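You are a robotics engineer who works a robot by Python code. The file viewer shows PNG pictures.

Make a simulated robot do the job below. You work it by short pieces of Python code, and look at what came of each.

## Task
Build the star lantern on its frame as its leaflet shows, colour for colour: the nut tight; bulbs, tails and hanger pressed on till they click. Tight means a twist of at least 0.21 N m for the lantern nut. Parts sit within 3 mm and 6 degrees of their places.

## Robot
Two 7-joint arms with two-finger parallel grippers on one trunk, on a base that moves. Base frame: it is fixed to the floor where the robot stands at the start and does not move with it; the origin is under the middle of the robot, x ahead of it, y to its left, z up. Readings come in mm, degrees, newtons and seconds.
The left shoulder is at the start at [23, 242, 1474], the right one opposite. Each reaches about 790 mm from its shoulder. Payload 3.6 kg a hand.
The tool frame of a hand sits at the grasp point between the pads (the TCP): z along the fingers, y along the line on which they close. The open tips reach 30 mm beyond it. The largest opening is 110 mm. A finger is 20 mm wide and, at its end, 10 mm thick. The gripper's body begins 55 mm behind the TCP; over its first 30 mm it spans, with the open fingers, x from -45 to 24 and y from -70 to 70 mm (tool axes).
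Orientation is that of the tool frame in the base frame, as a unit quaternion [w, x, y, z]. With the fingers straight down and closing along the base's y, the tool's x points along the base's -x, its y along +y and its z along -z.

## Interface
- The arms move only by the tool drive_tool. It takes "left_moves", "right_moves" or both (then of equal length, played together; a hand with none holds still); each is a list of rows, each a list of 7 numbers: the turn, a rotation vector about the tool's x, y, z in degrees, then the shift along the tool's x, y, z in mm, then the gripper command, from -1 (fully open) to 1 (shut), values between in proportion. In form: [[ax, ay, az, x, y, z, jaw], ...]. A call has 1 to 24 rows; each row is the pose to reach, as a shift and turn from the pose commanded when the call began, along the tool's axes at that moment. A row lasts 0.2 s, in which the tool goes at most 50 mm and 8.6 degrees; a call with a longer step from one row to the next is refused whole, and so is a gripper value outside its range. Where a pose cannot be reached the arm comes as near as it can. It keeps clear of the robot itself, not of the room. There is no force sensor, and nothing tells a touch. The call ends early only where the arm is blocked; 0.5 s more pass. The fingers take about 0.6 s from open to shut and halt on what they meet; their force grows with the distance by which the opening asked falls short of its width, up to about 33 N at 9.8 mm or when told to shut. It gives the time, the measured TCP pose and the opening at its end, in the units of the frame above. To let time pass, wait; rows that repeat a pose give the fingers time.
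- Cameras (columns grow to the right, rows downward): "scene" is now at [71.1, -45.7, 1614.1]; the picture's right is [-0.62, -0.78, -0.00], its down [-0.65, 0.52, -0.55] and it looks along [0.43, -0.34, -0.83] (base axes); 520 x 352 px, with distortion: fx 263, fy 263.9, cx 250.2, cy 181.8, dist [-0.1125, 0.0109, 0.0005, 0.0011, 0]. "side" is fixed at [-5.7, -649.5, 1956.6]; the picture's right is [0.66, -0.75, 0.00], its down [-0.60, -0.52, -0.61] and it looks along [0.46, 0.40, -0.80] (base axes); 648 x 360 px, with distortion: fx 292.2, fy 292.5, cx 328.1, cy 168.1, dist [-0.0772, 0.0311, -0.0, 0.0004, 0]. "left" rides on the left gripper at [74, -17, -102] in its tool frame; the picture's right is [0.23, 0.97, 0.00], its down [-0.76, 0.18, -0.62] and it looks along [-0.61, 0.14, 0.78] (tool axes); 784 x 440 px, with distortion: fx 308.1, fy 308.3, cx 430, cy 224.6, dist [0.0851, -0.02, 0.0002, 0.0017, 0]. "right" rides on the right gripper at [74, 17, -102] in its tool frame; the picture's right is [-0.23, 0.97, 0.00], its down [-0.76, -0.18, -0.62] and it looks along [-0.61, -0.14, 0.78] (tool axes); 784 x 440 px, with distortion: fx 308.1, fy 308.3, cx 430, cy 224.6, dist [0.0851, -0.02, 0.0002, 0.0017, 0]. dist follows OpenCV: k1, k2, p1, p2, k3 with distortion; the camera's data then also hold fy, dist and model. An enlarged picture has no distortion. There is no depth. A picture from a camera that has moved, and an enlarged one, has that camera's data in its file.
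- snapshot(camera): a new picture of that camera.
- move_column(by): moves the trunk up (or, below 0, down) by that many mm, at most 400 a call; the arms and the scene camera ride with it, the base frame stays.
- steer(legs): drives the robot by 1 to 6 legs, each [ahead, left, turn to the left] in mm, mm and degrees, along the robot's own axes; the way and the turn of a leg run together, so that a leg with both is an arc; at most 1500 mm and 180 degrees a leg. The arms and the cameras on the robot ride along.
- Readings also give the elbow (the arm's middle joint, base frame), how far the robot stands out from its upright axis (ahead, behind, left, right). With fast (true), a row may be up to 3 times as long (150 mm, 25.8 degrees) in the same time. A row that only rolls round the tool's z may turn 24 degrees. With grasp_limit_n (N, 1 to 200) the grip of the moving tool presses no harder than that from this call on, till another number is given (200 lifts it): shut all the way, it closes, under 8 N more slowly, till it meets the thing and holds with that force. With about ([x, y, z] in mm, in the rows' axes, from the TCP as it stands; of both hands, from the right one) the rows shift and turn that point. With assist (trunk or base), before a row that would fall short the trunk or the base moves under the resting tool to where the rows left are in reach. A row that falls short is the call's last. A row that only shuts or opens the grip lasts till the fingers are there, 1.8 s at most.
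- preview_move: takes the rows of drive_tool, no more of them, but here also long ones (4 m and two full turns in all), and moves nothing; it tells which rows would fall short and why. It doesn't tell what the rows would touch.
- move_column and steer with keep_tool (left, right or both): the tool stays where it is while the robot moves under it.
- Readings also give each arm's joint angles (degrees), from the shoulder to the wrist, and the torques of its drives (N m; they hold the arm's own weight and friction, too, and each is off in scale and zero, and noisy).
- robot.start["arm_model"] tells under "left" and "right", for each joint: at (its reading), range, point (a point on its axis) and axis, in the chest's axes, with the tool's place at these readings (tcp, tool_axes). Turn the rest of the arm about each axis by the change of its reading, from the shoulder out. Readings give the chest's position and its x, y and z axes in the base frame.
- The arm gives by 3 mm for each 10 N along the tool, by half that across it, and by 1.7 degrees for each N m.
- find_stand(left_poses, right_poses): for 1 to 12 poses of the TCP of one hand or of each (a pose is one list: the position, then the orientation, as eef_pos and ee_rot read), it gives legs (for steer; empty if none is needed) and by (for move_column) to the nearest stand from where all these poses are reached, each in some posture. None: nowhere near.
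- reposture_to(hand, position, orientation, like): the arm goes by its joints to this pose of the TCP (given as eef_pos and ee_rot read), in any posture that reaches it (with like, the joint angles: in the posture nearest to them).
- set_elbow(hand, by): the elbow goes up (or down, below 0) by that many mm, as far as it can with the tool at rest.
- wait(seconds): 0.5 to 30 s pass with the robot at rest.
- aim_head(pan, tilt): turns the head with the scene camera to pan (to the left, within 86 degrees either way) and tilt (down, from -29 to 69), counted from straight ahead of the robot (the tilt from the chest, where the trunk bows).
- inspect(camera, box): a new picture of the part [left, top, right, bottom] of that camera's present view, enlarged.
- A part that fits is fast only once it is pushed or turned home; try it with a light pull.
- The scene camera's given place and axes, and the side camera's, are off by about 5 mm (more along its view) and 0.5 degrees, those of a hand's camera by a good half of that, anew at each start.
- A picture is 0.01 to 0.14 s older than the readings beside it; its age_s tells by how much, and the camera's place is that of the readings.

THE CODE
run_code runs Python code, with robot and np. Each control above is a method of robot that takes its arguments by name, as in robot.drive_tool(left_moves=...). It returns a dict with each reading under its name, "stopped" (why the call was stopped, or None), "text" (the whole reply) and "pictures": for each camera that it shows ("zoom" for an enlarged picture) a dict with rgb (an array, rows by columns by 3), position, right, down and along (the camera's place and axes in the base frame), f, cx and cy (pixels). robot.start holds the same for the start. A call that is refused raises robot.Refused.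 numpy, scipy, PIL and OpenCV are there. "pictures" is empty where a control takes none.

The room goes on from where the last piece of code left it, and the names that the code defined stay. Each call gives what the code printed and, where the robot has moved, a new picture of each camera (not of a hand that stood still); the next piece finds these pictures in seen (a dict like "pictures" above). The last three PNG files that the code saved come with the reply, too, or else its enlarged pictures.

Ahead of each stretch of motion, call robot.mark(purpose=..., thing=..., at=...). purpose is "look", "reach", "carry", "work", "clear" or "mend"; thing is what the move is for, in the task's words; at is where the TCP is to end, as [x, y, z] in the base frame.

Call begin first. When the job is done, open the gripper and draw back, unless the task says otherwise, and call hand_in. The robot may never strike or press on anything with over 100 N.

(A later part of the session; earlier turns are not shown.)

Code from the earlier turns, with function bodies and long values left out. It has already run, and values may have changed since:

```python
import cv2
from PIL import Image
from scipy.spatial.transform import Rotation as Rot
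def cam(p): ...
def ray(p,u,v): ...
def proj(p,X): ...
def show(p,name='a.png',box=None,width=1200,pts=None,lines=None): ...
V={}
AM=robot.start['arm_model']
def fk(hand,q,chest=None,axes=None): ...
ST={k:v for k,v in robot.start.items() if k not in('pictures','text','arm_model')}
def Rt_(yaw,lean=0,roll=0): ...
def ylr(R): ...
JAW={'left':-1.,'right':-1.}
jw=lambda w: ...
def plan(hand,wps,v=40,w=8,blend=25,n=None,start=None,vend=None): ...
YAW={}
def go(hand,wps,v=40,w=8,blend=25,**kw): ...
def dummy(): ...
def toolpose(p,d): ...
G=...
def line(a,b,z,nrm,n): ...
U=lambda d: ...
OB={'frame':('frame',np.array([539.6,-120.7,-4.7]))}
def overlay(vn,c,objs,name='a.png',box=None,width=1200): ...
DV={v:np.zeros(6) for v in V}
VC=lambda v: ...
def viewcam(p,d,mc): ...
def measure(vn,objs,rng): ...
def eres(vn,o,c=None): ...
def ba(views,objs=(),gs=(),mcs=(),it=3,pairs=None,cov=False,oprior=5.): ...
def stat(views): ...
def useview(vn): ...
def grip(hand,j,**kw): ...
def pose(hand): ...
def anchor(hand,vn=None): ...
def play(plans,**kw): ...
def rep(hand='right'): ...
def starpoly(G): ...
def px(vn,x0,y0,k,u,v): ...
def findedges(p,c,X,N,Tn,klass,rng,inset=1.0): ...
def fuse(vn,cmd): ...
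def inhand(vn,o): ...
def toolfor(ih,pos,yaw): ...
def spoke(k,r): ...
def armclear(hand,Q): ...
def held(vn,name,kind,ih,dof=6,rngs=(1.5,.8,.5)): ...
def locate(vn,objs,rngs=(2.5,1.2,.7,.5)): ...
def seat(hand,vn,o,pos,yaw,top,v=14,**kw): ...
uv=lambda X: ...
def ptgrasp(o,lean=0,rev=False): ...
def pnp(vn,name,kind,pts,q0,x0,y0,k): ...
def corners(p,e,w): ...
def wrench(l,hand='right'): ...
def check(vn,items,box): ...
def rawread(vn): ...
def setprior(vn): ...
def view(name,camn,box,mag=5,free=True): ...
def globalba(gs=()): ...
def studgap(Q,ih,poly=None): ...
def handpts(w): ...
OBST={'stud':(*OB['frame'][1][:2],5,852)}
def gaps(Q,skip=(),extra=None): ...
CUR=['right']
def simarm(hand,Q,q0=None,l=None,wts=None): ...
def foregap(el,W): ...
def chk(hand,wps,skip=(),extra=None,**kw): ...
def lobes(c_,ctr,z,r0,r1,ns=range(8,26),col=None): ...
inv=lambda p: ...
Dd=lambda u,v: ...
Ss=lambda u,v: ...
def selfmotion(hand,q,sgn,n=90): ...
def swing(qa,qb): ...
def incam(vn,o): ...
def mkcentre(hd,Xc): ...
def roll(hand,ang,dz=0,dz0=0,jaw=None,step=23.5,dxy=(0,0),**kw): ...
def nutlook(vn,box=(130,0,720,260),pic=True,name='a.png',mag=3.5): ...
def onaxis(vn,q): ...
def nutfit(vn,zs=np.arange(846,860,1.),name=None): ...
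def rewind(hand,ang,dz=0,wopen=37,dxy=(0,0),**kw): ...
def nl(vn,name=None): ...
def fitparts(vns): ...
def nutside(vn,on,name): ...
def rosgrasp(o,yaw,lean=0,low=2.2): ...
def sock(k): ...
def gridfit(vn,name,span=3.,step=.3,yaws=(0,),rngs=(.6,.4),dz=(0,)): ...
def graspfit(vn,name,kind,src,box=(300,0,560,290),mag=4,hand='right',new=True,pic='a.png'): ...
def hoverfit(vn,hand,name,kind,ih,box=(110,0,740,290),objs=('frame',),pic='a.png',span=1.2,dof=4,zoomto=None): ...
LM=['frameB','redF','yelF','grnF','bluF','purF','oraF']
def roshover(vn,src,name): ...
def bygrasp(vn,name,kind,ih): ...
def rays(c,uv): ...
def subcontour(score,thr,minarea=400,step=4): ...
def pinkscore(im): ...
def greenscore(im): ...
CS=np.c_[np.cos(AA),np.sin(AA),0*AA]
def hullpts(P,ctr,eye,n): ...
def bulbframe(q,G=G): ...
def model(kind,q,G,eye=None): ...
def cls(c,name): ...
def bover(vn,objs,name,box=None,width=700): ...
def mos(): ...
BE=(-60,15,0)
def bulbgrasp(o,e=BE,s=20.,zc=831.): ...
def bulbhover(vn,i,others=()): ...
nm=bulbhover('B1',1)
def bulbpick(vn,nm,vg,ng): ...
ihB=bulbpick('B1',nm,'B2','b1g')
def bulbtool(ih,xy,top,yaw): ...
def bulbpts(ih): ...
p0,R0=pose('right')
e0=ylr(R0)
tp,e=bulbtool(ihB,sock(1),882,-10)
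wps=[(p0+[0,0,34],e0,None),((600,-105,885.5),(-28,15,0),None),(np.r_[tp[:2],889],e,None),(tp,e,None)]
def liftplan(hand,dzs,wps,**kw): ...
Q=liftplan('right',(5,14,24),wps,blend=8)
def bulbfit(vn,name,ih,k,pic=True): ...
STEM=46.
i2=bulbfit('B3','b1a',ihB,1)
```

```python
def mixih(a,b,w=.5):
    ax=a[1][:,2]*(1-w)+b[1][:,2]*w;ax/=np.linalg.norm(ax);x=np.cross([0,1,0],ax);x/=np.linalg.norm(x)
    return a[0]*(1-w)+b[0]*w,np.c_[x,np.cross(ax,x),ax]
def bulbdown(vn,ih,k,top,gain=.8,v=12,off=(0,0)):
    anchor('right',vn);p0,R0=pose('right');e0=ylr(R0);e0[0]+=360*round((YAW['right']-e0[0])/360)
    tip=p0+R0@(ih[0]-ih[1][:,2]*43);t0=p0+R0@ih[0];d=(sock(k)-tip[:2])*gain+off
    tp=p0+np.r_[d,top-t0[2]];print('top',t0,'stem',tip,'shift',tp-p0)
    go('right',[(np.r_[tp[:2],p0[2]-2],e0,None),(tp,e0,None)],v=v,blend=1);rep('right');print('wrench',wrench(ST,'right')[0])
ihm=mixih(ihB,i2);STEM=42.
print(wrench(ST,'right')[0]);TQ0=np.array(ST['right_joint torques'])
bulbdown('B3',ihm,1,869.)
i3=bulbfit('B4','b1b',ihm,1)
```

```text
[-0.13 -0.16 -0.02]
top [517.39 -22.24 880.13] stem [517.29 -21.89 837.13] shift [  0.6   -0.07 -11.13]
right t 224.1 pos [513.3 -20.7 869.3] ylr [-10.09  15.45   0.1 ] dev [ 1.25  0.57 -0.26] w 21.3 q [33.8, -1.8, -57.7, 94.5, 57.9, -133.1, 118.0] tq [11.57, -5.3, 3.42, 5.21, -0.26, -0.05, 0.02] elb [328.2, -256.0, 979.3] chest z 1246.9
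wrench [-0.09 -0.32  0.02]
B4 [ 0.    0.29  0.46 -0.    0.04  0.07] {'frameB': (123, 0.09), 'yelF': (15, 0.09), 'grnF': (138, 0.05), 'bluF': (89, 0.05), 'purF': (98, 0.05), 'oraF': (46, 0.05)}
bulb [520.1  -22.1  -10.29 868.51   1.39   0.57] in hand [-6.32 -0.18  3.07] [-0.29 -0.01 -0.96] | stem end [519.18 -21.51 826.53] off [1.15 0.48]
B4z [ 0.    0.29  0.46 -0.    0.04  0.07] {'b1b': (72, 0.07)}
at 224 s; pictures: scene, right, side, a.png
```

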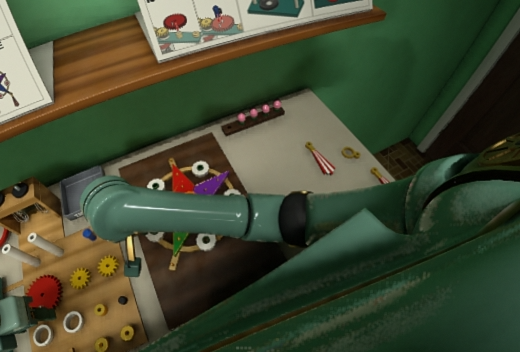

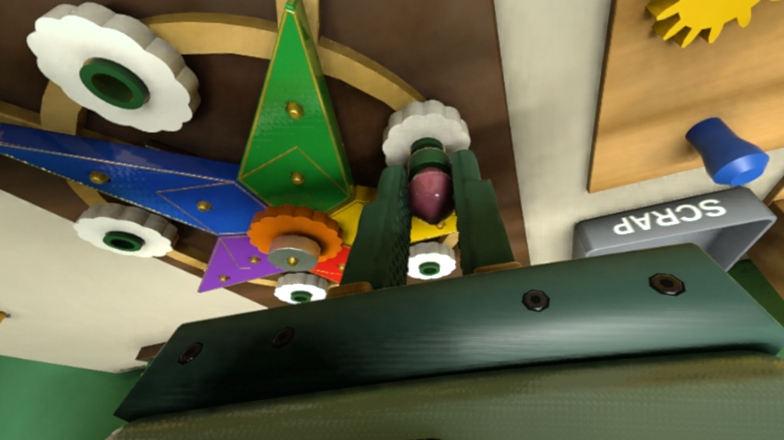

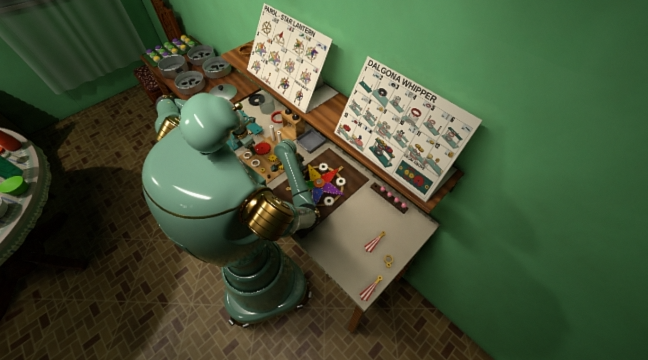

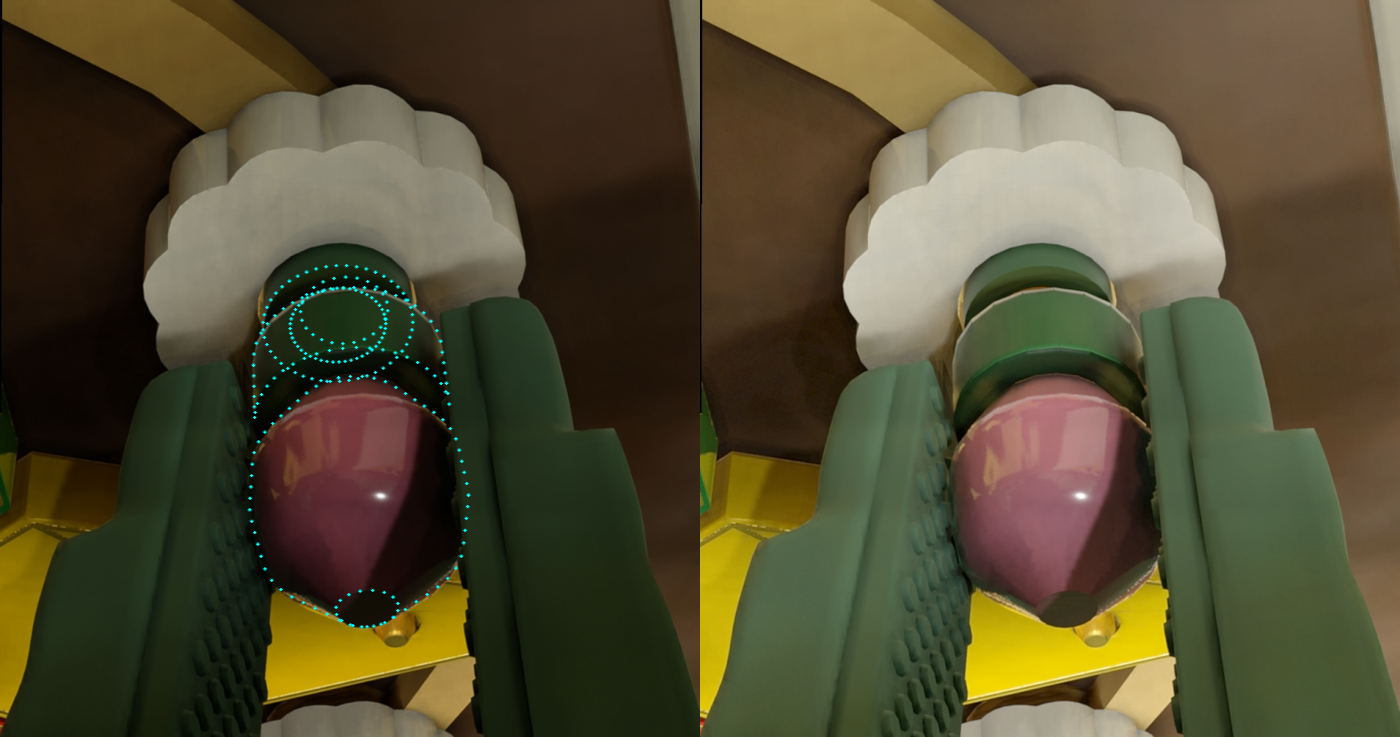

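```python
def force(tq0,hand='right'):
    t,R,pts,axs=fk(hand,ST[hand+'_joint angles'],np.array(ST['chest position']),ST['chest axes'])
    J=np.array([np.cross(a,(t+R[:,2]*20-p)/1000.) for p,a in zip(pts,axs)]);dt=np.array(ST[hand+'_joint torques'])-tq0
    w=1/np.array([.7,.7,.5,.5,.12,.12,.1]);return np.linalg.lstsq(J*w[:,None],dt*w,rcond=None)[0]
def bytop(vn,ih):
    t,R=toolpose(V[vn],DV[vn]);return t+R@ih[0]
TQ1=np.array(ST['right_joint torques']);print(bytop('B4',ihB))
robot.mark(purpose='work',thing='press pink bulb till it clicks',at=[512.5,-21,864])
bulbdown('B4',ihB,1,859.5,gain=.8,v=10)
print('force',force(TQ1))
i4=bulbfit('B5','b1c',ihB,1);print('top by grasp',bytop('B5',ihB))
```

```text
[518.83 -21.64 869.57]
top [518.83 -21.64 869.57] stem [518.96 -21.46 826.58] shift [ -0.74  -0.41 -10.07]
right t 225.2 pos [511.5 -21.8 864.8] ylr [-10.11  15.67   0.23] dev [-1.09 -0.66  5.07] w 21.3 q [33.7, -1.3, -58.5, 94.2, 56.6, -131.0, 117.2] tq [6.36, -2.68, 1.47, 2.71, 0.4, 0.23, 0.01] elb [330.3, -260.4, 977.1] chest z 1249.0
wrench [-0.08  0.41  0.01]
force [ -1.46  -0.32 -10.65]
B5 [ 0.16  0.37  0.06 -0.07  0.08  0.05] {'frameB': (97, 0.09), 'yelF': (25, 0.07), 'grnF': (137, 0.05), 'bluF': (87, 0.05), 'purF': (92, 0.05), 'oraF': (41, 0.04)}
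bulb [519.76 -22.39  50.56 862.86   0.44   1.35] in hand [-6.65 -0.09  3.43] [-0.29 -0.   -0.96] | stem end [518.79 -22.01 820.88] off [ 0.76 -0.03]
B5z [ 0.16  0.37  0.06 -0.07  0.08  0.05] {'b1c': (71, 0.08)}
top by grasp [518.06 -21.95 864.17]
at 225 s; pictures: scene, right, side, a.png
```

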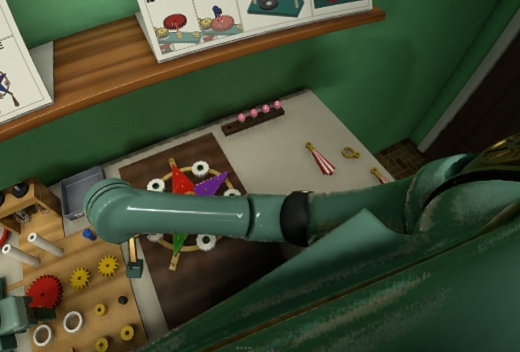

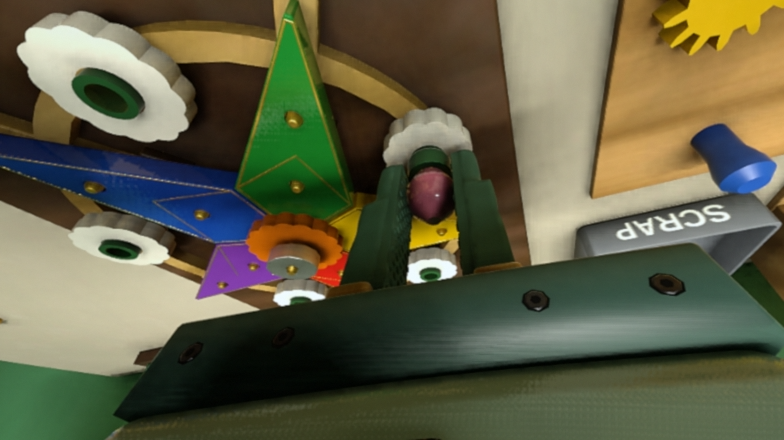

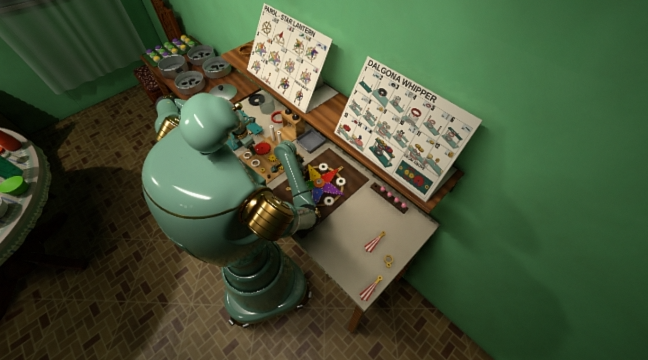

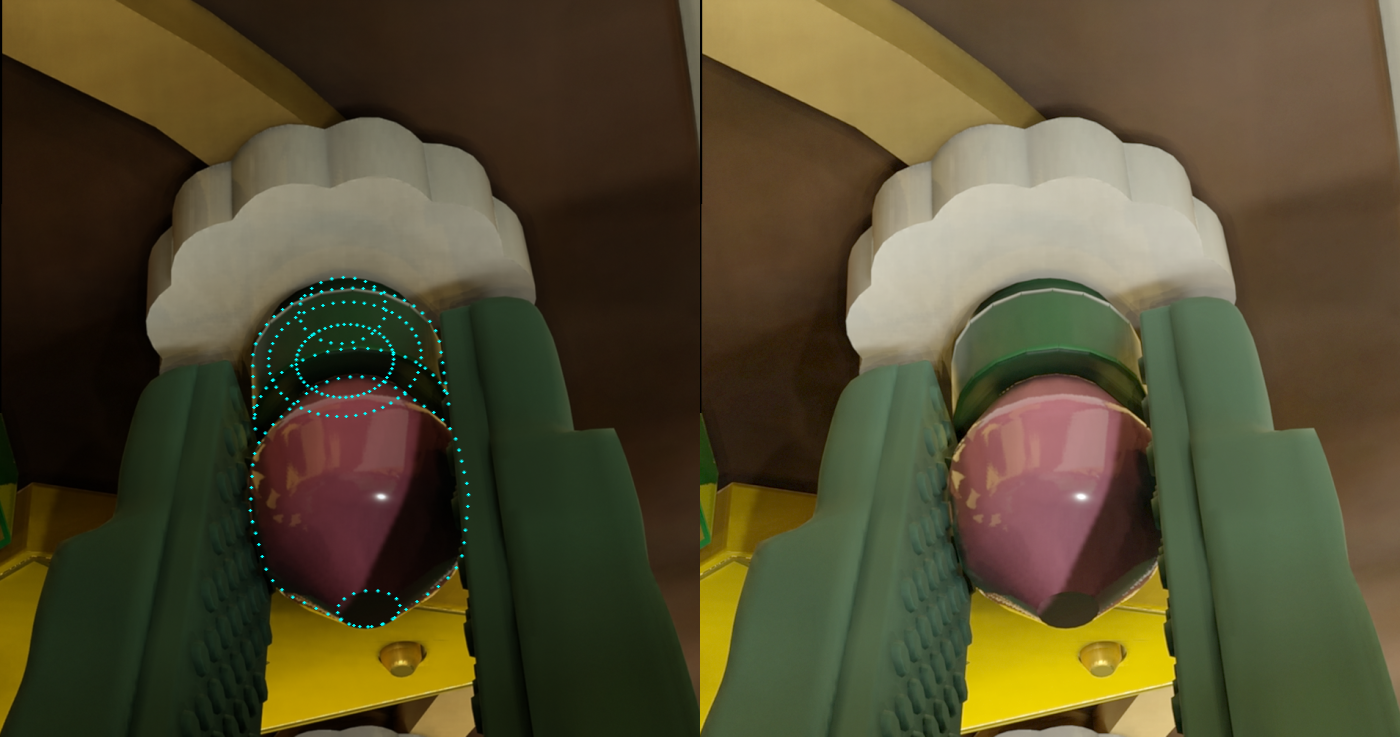

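```python
def nudge(dz,dxy=(0,0),n=2):
    p0,R0=pose('right');e0=ylr(R0);e0[0]+=360*round((YAW['right']-e0[0])/360)
    play({'right':np.array([np.r_[p0+np.r_[dxy,dz]*(i+1)/n,e0,JAW['right']] for i in range(n)])})
robot.mark(purpose='work',thing='light pull on pink bulb',at=[511.8,-21.4,866.5])
nudge(6.7);rep('right');print('force',force(TQ1),wrench(ST,'right')[0])
i5=bulbfit('B6','b1d',ihB,1);print('top by grasp',bytop('B6',ihB))
```

```text
right t 225.9 pos [511.7 -20.4 866.8] ylr [-10.22  15.44   0.23] dev [-0.89  0.74  0.37] w 21.3 q [33.5, -1.5, -58.0, 94.5, 57.1, -131.9, 117.4] tq [12.12, -6.35, 3.82, 5.26, -0.28, -0.24, -0.04] elb [326.1, -259.3, 979.1] chest z 1247.3
force [-0.92 -0.8   2.35] [ 0.15 -0.26 -0.04]
B6 [ 0.63  0.1  -1.41 -0.35 -0.03  0.05] {'frameB': (98, 0.07), 'yelF': (25, 0.14), 'grnF': (136, 0.05), 'bluF': (88, 0.06), 'purF': (92, 0.05), 'oraF': (42, 0.04)}
bulb [520.18 -22.28  50.71 862.87   0.78   1.61] in hand [-6.92 -0.17  3.82] [-0.3  -0.   -0.95] | stem end [518.91 -21.97 820.89] off [0.88 0.01]
B6z [ 0.63  0.1  -1.41 -0.35 -0.03  0.05] {'b1d': (72, 0.07)}
top by grasp [518.06 -21.71 864.41]
at 226 s; pictures: scene, side, a.png
```

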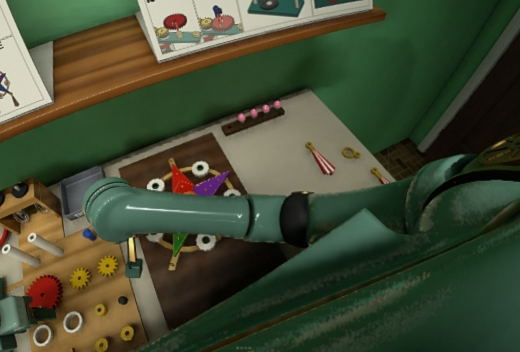

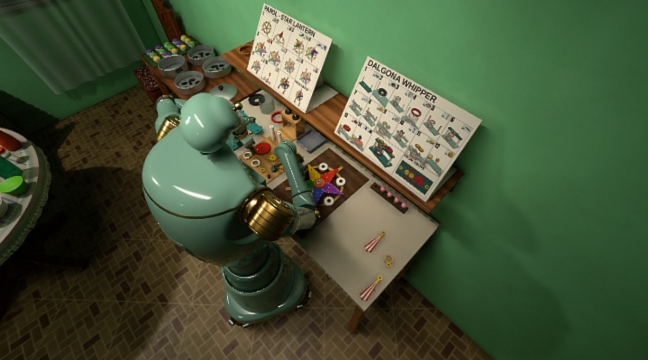

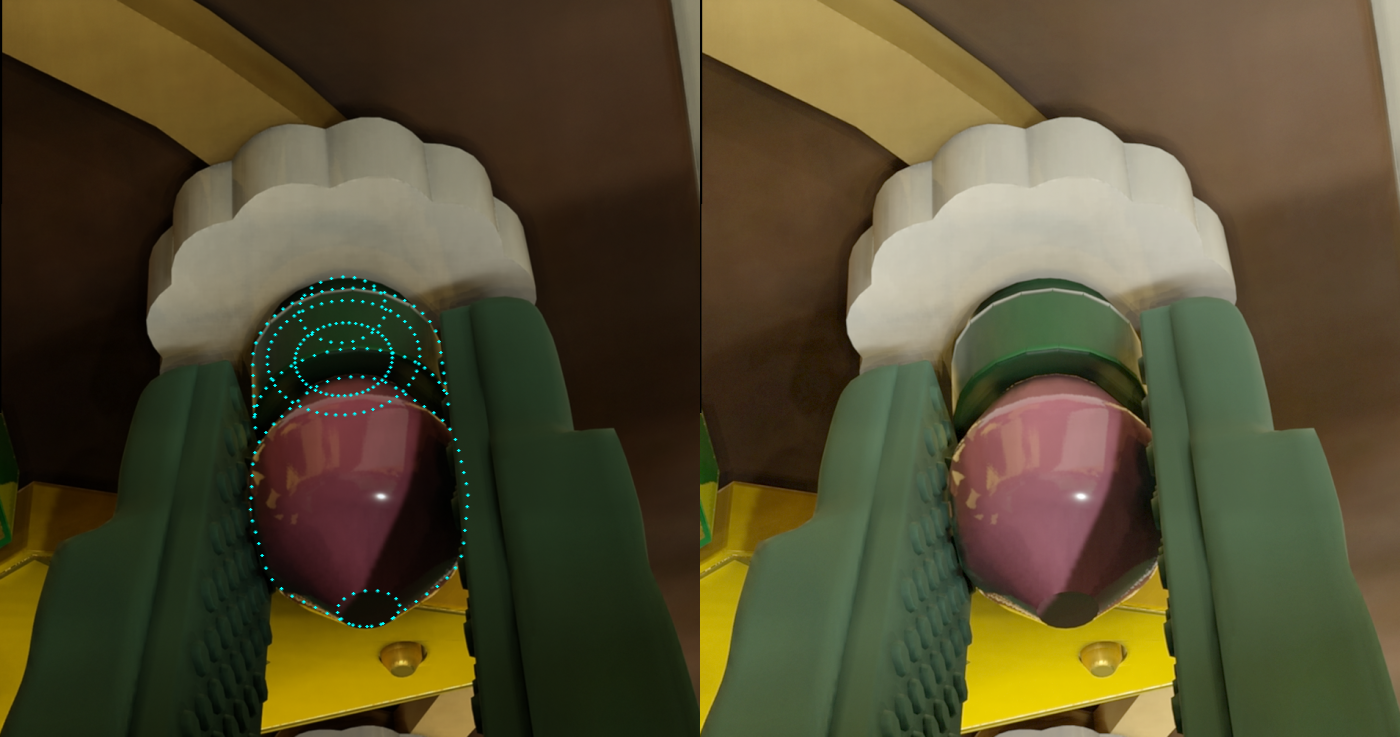

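```python
def shiftmap(a,b,pts,h=45):
    A=cv2.cvtColor(V[a]['rgb'],cv2.COLOR_RGB2GRAY);B=cv2.cvtColor(V[b]['rgb'],cv2.COLOR_RGB2GRAY)
    P=np.array(pts,np.float32)[:,None];Qq,st,_=cv2.calcOpticalFlowPyrLK(A,B,P,None,winSize=(2*h+1,2*h+1),maxLevel=2)
    return (Qq-P)[:,0]
c=VC('B5');W=V['B5']['rgb'].shape;print(W)
raw={'knob':(720,160),'scrap':(660,222),'board corner':(592,190),'gear':(690,25),'ros k1':(428,118),'ros k2':(110,75),'green tip':(293,20),'nut':(292,262),'ros k3':(120,245)}
sn=robot.snapshot(camera='right')['pictures']['right']
pts=[]
for n,(u_,v_) in raw.items():
    o,d=ray(sn,u_,v_);c0=dict(V['B6']);pts.append(proj(c0,o+d*200)[0])
for n,s_ in zip(raw,shiftmap('B5','B6',pts)): print(n,s_)
dummy()
```

```text
(985, 2077, 3)
knob [-10.09  -7.92]
scrap [-5.22 -4.37]
board corner [-5.29 -4.53]
gear [-15.74  -4.52]
ros k1 [ 0.4 -0.3]
ros k2 [ 1.39 -3.27]
green tip [ 0.27 -0.55]
nut [ 0.48 -2.16]
ros k3 [ 3.66 -4.14]
at 226 s; pictures: z.png
```

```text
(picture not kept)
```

```python
OBST['bulbS1']=(*sock(1),11.3,864)
robot.mark(purpose='clear',thing='pink bulb',at=[512,-21,898])
nudge(-2.0,n=1);grip('right',jw(38))
p0,R0=pose('right');tg=bulbgrasp('b2')
wps=[(p0+[0,0,36],(-10,15,0),None),((590,-110,893),(-25,15,0),None),((630,-200,885),(-42,15,0),None),(np.r_[tg[:2]-30*U(-60),884],BE,jw(40)),(np.r_[tg[:2],884],BE,None),(np.r_[tg[:2],874],BE,None)]
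Q=chk('right',wps,skip=('sock1',),blend=10);print(Q[:4,:3]-p0);dummy()
```

```text
rows 13 every row is in reach | shelf 9.7 {'bulb2': 8.7, 'bulb3': 9.4, 'nut': 13.8, 'bulbS1': 1.6} | end q [  50.   19.  -30.   61.   56. -113.  111.] elbow [ 396. -379. 1050.] low elbow 978 limit margin [ 99.  19.  91.  46. 101.  21.  49.]
[[  0.     0.    16.17]
 [  8.43  -9.68  35.19]
 [ 34.54 -39.65  32.68]
 [ 60.75 -69.73  30.17]]
at 227 s; pictures: scene, right, side, z.png
```

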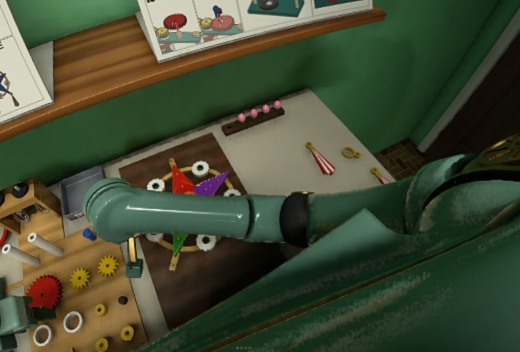

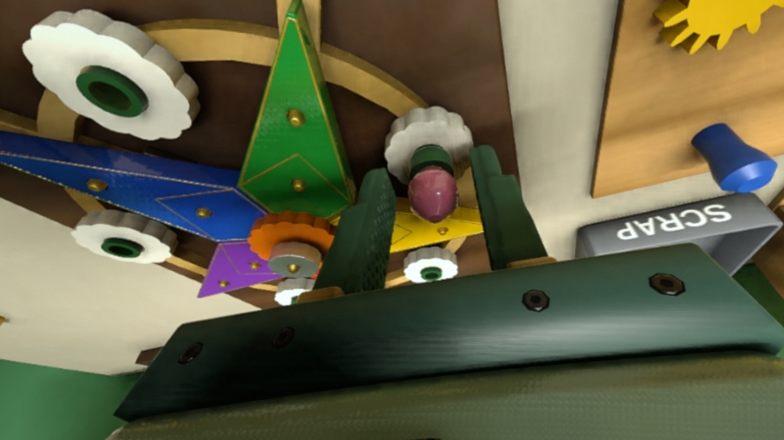

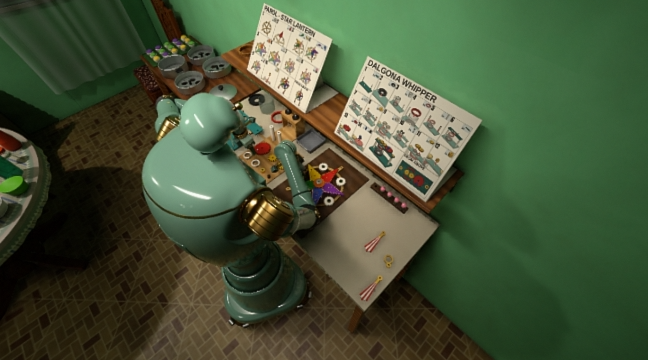

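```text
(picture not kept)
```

```python
wps=[(p0+np.r_[16*U(-10),41],(-10,15,0),None),((590,-105,891),(-25,15,0),None),((630,-200,884),(-42,15,0),None),(np.r_[tg[:2]-30*U(-60),883],BE,jw(40)),(np.r_[tg[:2],883],BE,None),(np.r_[tg[:2],873],BE,None)]
def chkQ(Q,skip=(),extra=None):
    CUR[0]='right';o=simarm('right',Q);qs=np.array([a[0] for a in o]);lo,hi=np.array(AM['right']['range']).T
    print('rows',len(Q),'shelf',round(min(foregap(a[1],a[2]) for a in o),1),gaps(Q,skip,extra),'end q',qs[-1].round(0),'low elbow',round(min(a[1][2] for a in o)),'margin',np.minimum(qs-lo,hi-qs).min(0).round(0))
    return min(foregap(a[1],a[2]) for a in o),min(list(gaps(Q,skip,extra).values())+[99])
Q=liftplan('right',(10,26),wps,blend=10);s_,g_=chkQ(Q,('sock1',))
assert s_>8 and g_>5
robot.mark(purpose='reach',thing='pink bulb',at=[float(x) for x in tg])
play({'right':Q});rep('right')
nm=bulbhover('B7',2)
```

```text
rows 15 shelf 11.2 {'bulb2': 8.7, 'bulb3': 9.4, 'bulbS1': 7.5} end q [  50.   19.  -30.   61.   56. -112.  111.] low elbow 978 margin [ 99.  19.  90.  47. 101.  22.  49.]
right t 230.9 pos [ 703.3 -361.8  873.9] ylr [-60.25  14.93  -0.1 ] dev [-0.56 -0.72  0.9 ] w 40.3 q [50.0, 18.7, -29.0, 61.8, 55.9, -113.9, 111.3] tq [16.66, 2.62, 3.74, 4.82, -0.21, 0.0, 0.06] elb [395.0, -377.2, 1049.9] chest z 1247.5
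[ 706.66 -364.97] was [ 706.44 -365.56]
B7 [0. 0. 0. 0. 0. 0.] {'b2h': (135, 0.09)}
at 231 s; pictures: scene, right, side, a.png
```

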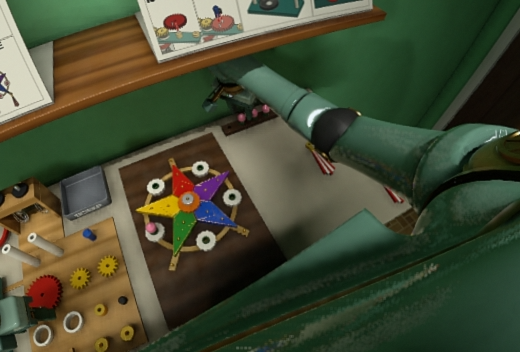

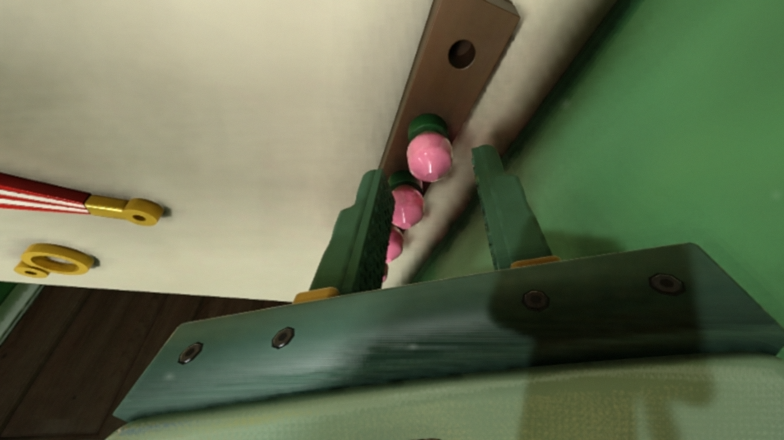

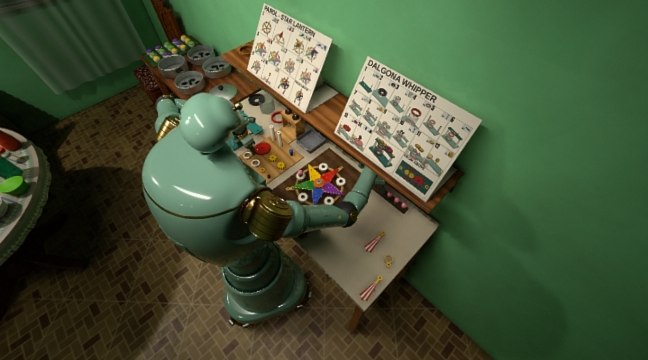

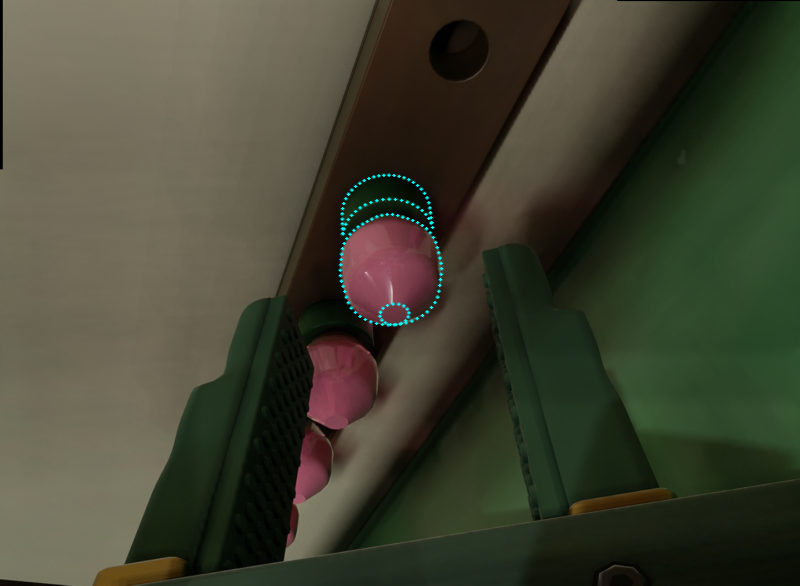

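```python
ihB1=ihB
ihB=bulbpick('B7',nm,'B8','b2g');del OBST['bulb2']
anchor('right','B8');p0,R0=pose('right');e0=ylr(R0)
tp,e=bulbtool(ihB,sock(0),879.5,-25);print(tp,e)
wps=[(p0+[0,0,33],e0,None),(np.r_[tp[:2],885],e,None),(tp,e,None)]
Q=liftplan('right',(5,14,24),wps,blend=8);chkQ(Q,('sock0',),bulbpts(ihB))
```

```text
right t 233.2 pos [ 701.8 -361.5  851. ] ylr [-60.2   15.12   0.27] dev [-2.27 -1.01  0.68] w 21.5 q [49.3, 18.2, -30.6, 58.4, 52.8, -107.1, 108.6] tq [16.58, 2.55, 3.77, 4.66, -0.13, 0.06, -0.02] elb [393.3, -374.9, 1046.1] chest z 1247.5
[ 705.71 -365.96    0.07  851.06   -0.54    0.09] in hand [-5.09  0.3   0.8 ] axis [-0.26 -0.   -0.97]
B8 [0. 0. 0. 0. 0. 0.] {'b2g': (87, 0.1)}
[623.76 -66.66 878.97] [-24.94  14.92  -0.25]
rows 14 shelf 13.5 {'bulb3': 9.3} end q [  45.   -4.  -47.   74.   54. -124.  113.] low elbow 1014 margin [110.  19. 100.  57. 106.  37.  56.]
at 233 s; pictures: scene, right, side, a.png
```

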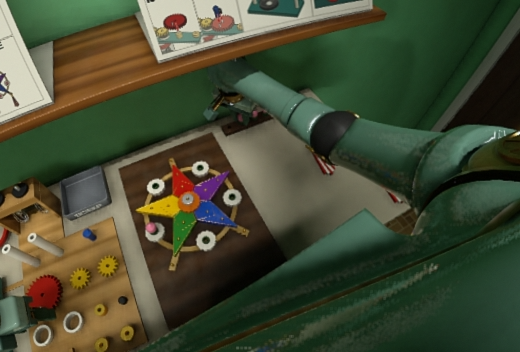

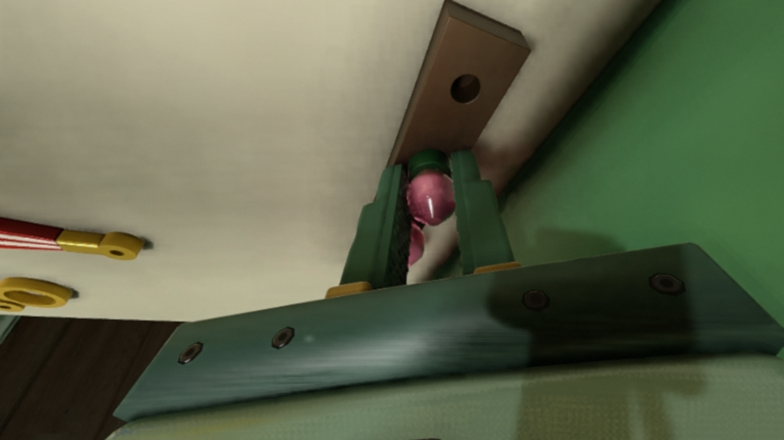

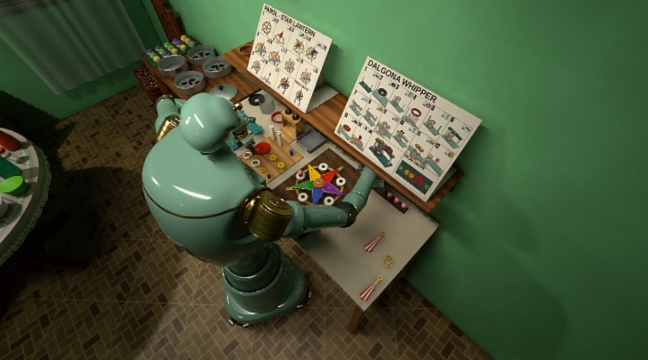

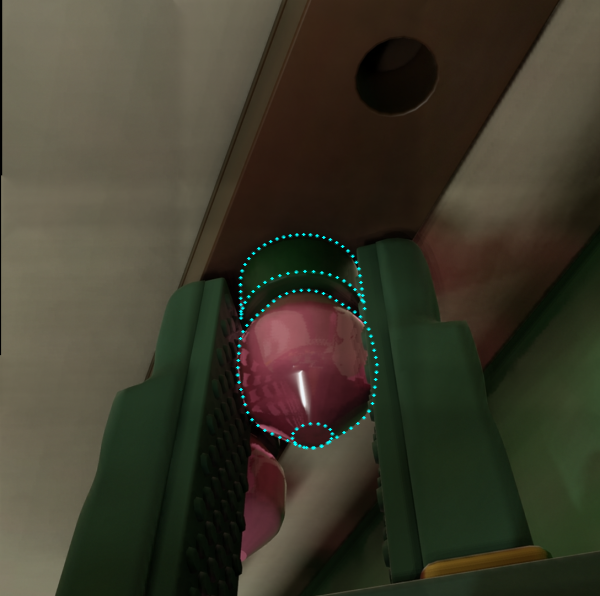

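```python
def fixih(vg,ng,w=.5):
    """slide the held bulb along the camera's ray, halfway to the height that the rack gives"""
    q=OB[ng][1].copy();o=cam(VC(vg))[0];X=np.r_[q[:2],q[3]];z=q[3]*(1-w)+G['zb']*w;X=o+(X-o)*(z-o[2])/(X[2]-o[2])
    t,R=toolpose(V[vg],DV[vg]);ih=inhand(vg,ng);up=(R.T@(X-t),np.c_[R.T[:,0],R.T[:,1],R.T[:,2]]);r=mixih((up[0],ih[1]),up);print('in hand',r[0],r[1][:,2]);return r
ihB=fixih('B8','b2g')
tp,e=bulbtool(ihB,sock(0),879.5,-25)
wps=[(p0+[0,0,33],e0,None),(np.r_[tp[:2],885],e,None),(tp,e,None)]
Q=liftplan('right',(5,14,24),wps,blend=8)
robot.mark(purpose='carry',thing='pink bulb into socket',at=[float(x) for x in tp-[0,0,15.5]])
play({'right':Q});rep('right')
i2=bulbfit('B9','b2a',ihB,0);print('top by grasp',bytop('B9',ihB),sock(0))
```

```text
in hand [-5.65  0.17  1.54] [-0.26  0.   -0.97]
right t 236.5 pos [621.5 -64.1 878.8] ylr [-24.79  15.11  -0.21] dev [-1.64  2.13 -0.72] w 21.4 q [45.0, -3.7, -47.7, 74.7, 55.2, -123.7, 113.8] tq [14.56, -4.02, 3.2, 5.3, -0.29, 0.04, 0.03] elb [380.2, -250.2, 1019.9] chest z 1247.5
B9 [ 0.54 -0.57  0.03  0.08 -0.07  0.07] {'frameB': (111, 0.06), 'redF': (109, 0.05), 'yelF': (83, 0.09), 'purF': (119, 0.03), 'oraF': (48, 0.07)}
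bulb [628.67 -67.44 -25.34 878.71   0.99   0.13] in hand [-6.63 -0.06  2.78] [-0.28 -0.   -0.96] | stem end [628.05 -67.04 836.71] off [-0.47  1.51]
B9z [ 0.54 -0.57  0.03  0.08 -0.07  0.07] {'b2a': (70, 0.06)}
top by grasp [627.62 -66.7  879.65] [628.53 -68.55]
at 236 s; pictures: scene, right, side, a.png
```

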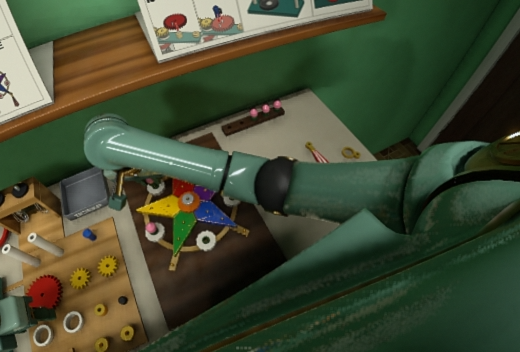

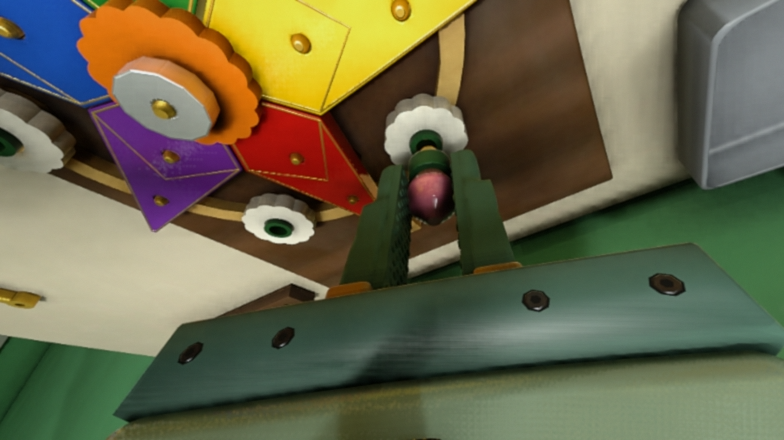

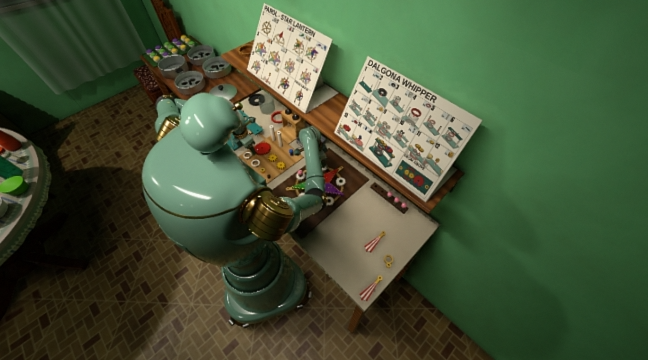

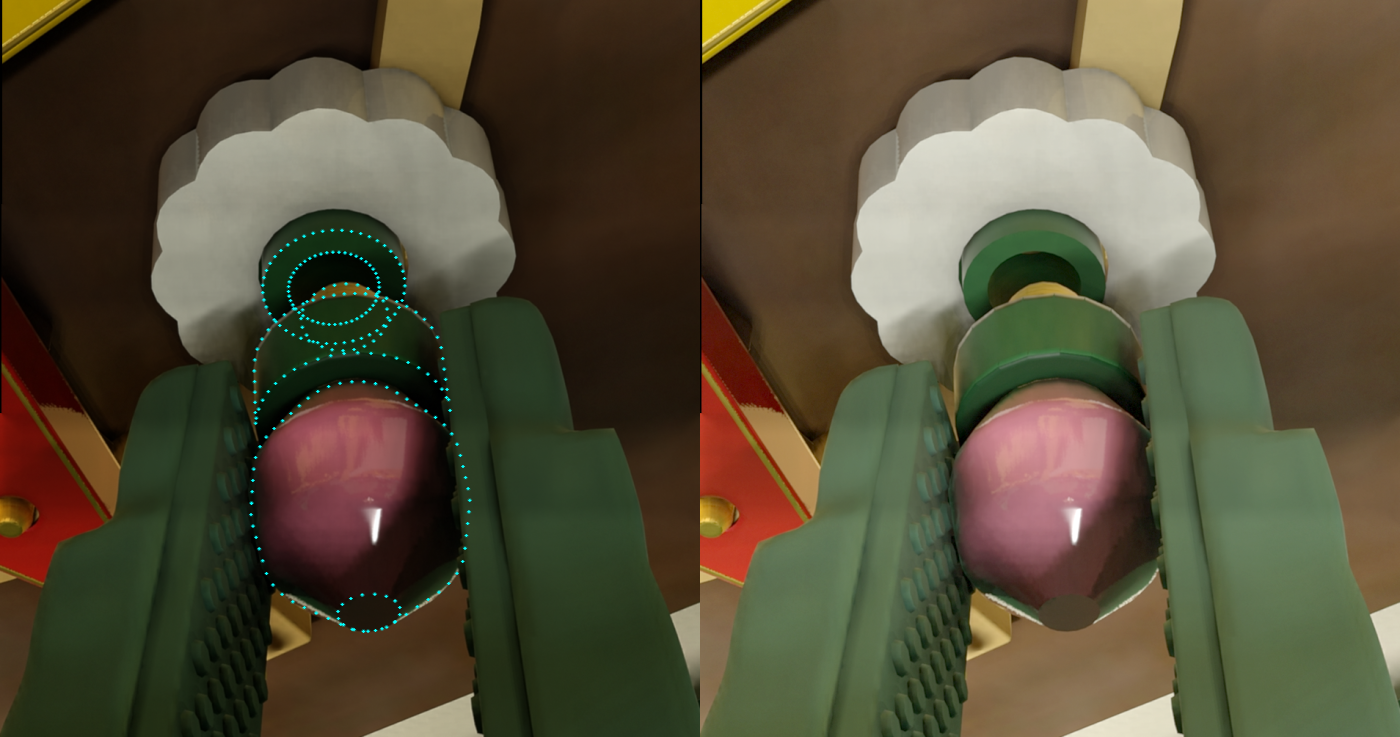

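```python
TQ0=np.array(ST['right_joint torques'])
bulbdown('B9',ihB,0,870.,gain=.75);print('force',force(TQ0))
i3=bulbfit('B10','b2b',ihB,0);print('top by grasp',bytop('B10',ihB),sock(0))
```

```text
top [627.62 -66.7  879.65] stem [627.63 -66.76 836.65] shift [ 0.68 -1.34 -9.65]
right t 237.3 pos [624.4 -65.6 868.6] ylr [-24.79  15.    -0.24] dev [ 1.5   0.14 -1.42] w 21.4 q [45.1, -3.4, -48.6, 72.8, 53.8, -120.6, 112.3] tq [14.57, -3.76, 3.81, 4.97, -0.24, -0.02, 0.03] elb [378.9, -250.6, 1017.8] chest z 1247.5
wrench [-0.07 -0.28  0.03]
force [-0.29 -0.34 -0.11]
B10 [-0.37  0.13  0.6   0.03 -0.09  0.06] {'frameB': (93, 0.07), 'redF': (94, 0.04), 'yelF': (88, 0.08), 'purF': (108, 0.04), 'oraF': (44, 0.06)}
bulb [630.23 -68.72 -24.92 868.16   0.99  -0.07] in hand [-6.44  0.04  2.51] [-0.28 -0.   -0.96] | stem end [629.55 -68.46 826.17] off [1.02 0.09]
B10z [-0.37  0.13  0.6   0.03 -0.09  0.06] {'b2b': (68, 0.06)}
top by grasp [629.37 -68.17 868.9 ] [628.53 -68.55]
at 237 s; pictures: scene, right, side, a.png
```

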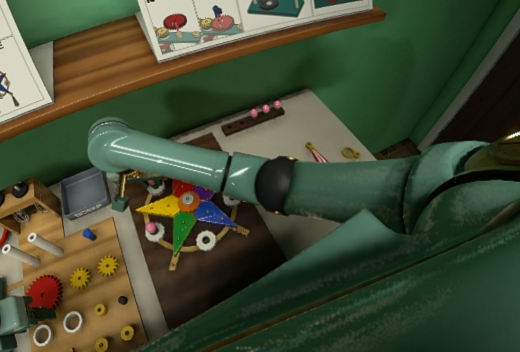

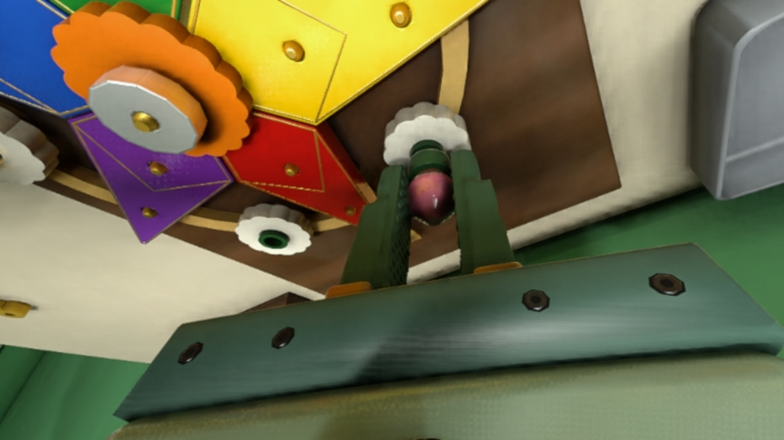

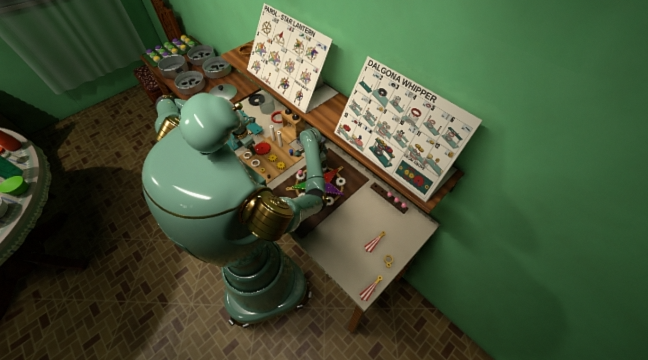

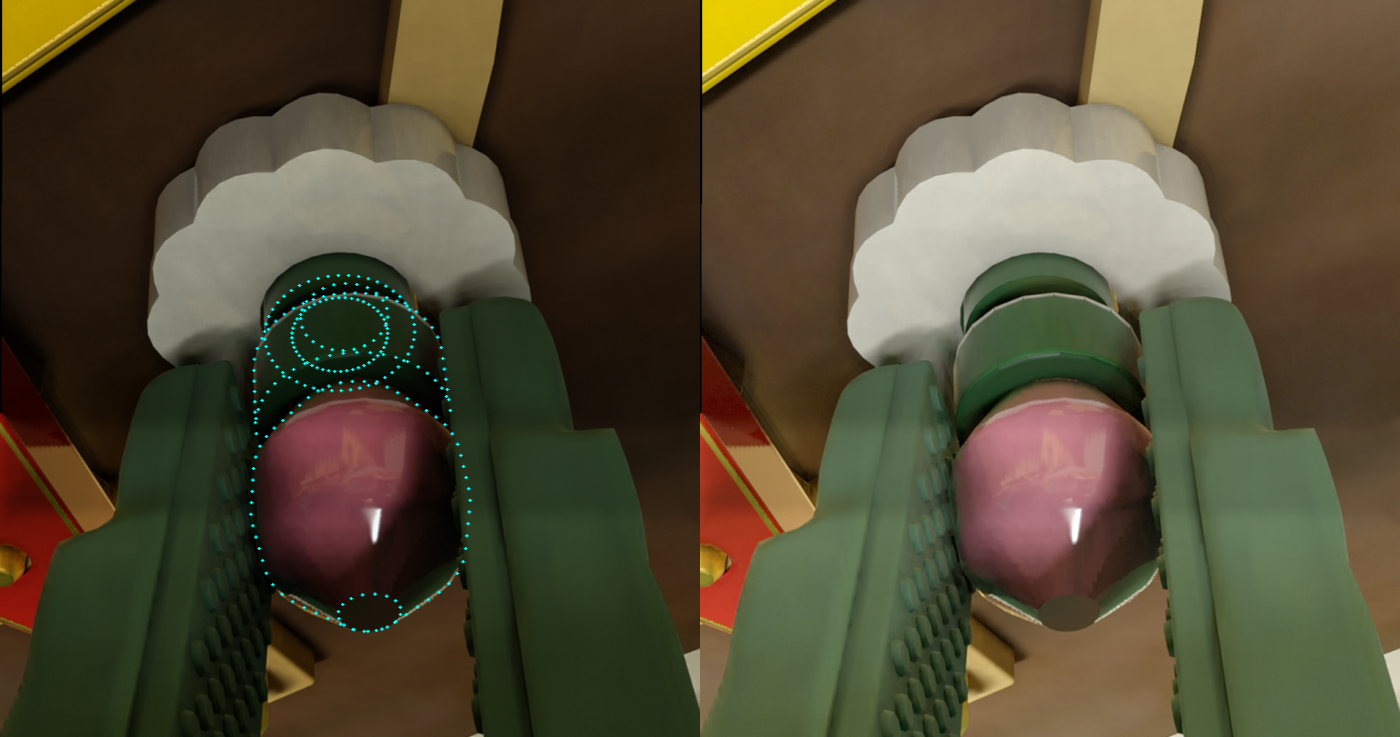

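```python
TQ1=np.array(ST['right_joint torques'])
robot.mark(purpose='work',thing='press pink bulb till it clicks',at=[623.3,-66,864])
bulbdown('B10',ihB,0,859.3,gain=.7,v=10)
print('force',force(TQ1))
i4=bulbfit('B11','b2c',ihB,0);print('top by grasp',bytop('B11',ihB),sock(0))
```

```text
top [629.37 -68.17 868.9 ] stem [629.32 -68.29 825.9 ] shift [-0.56 -0.18 -9.6 ]
right t 238.3 pos [621.8 -65.3 864.2] ylr [-24.91  15.22  -0.17] dev [-1.62  0.75  4.88] w 21.4 q [44.9, -3.3, -49.1, 72.3, 53.0, -119.2, 111.8] tq [10.57, -3.72, 1.91, 2.21, 0.24, 0.63, -0.02] elb [377.1, -254.1, 1019.2] chest z 1246.9
wrench [-0.8  -0.02 -0.02]
force [  2.68   2.46 -11.25]
B11 [ 0.31 -0.58  0.12  0.04 -0.09  0.06] {'frameB': (85, 0.08), 'redF': (91, 0.04), 'yelF': (91, 0.09), 'purF': (104, 0.03), 'oraF': (42, 0.06)}
bulb [629.22 -68.97 -25.37 863.54   0.59   0.18] in hand [-6.48 -0.04  2.64] [-0.27 -0.   -0.96] | stem end [628.89 -68.67 821.54] off [ 0.36 -0.12]
B11z [ 0.31 -0.58  0.12  0.04 -0.09  0.06] {'b2c': (69, 0.06)}
top by grasp [628.33 -68.32 864.38] [628.53 -68.55]
at 238 s; pictures: scene, right, side, a.png
```

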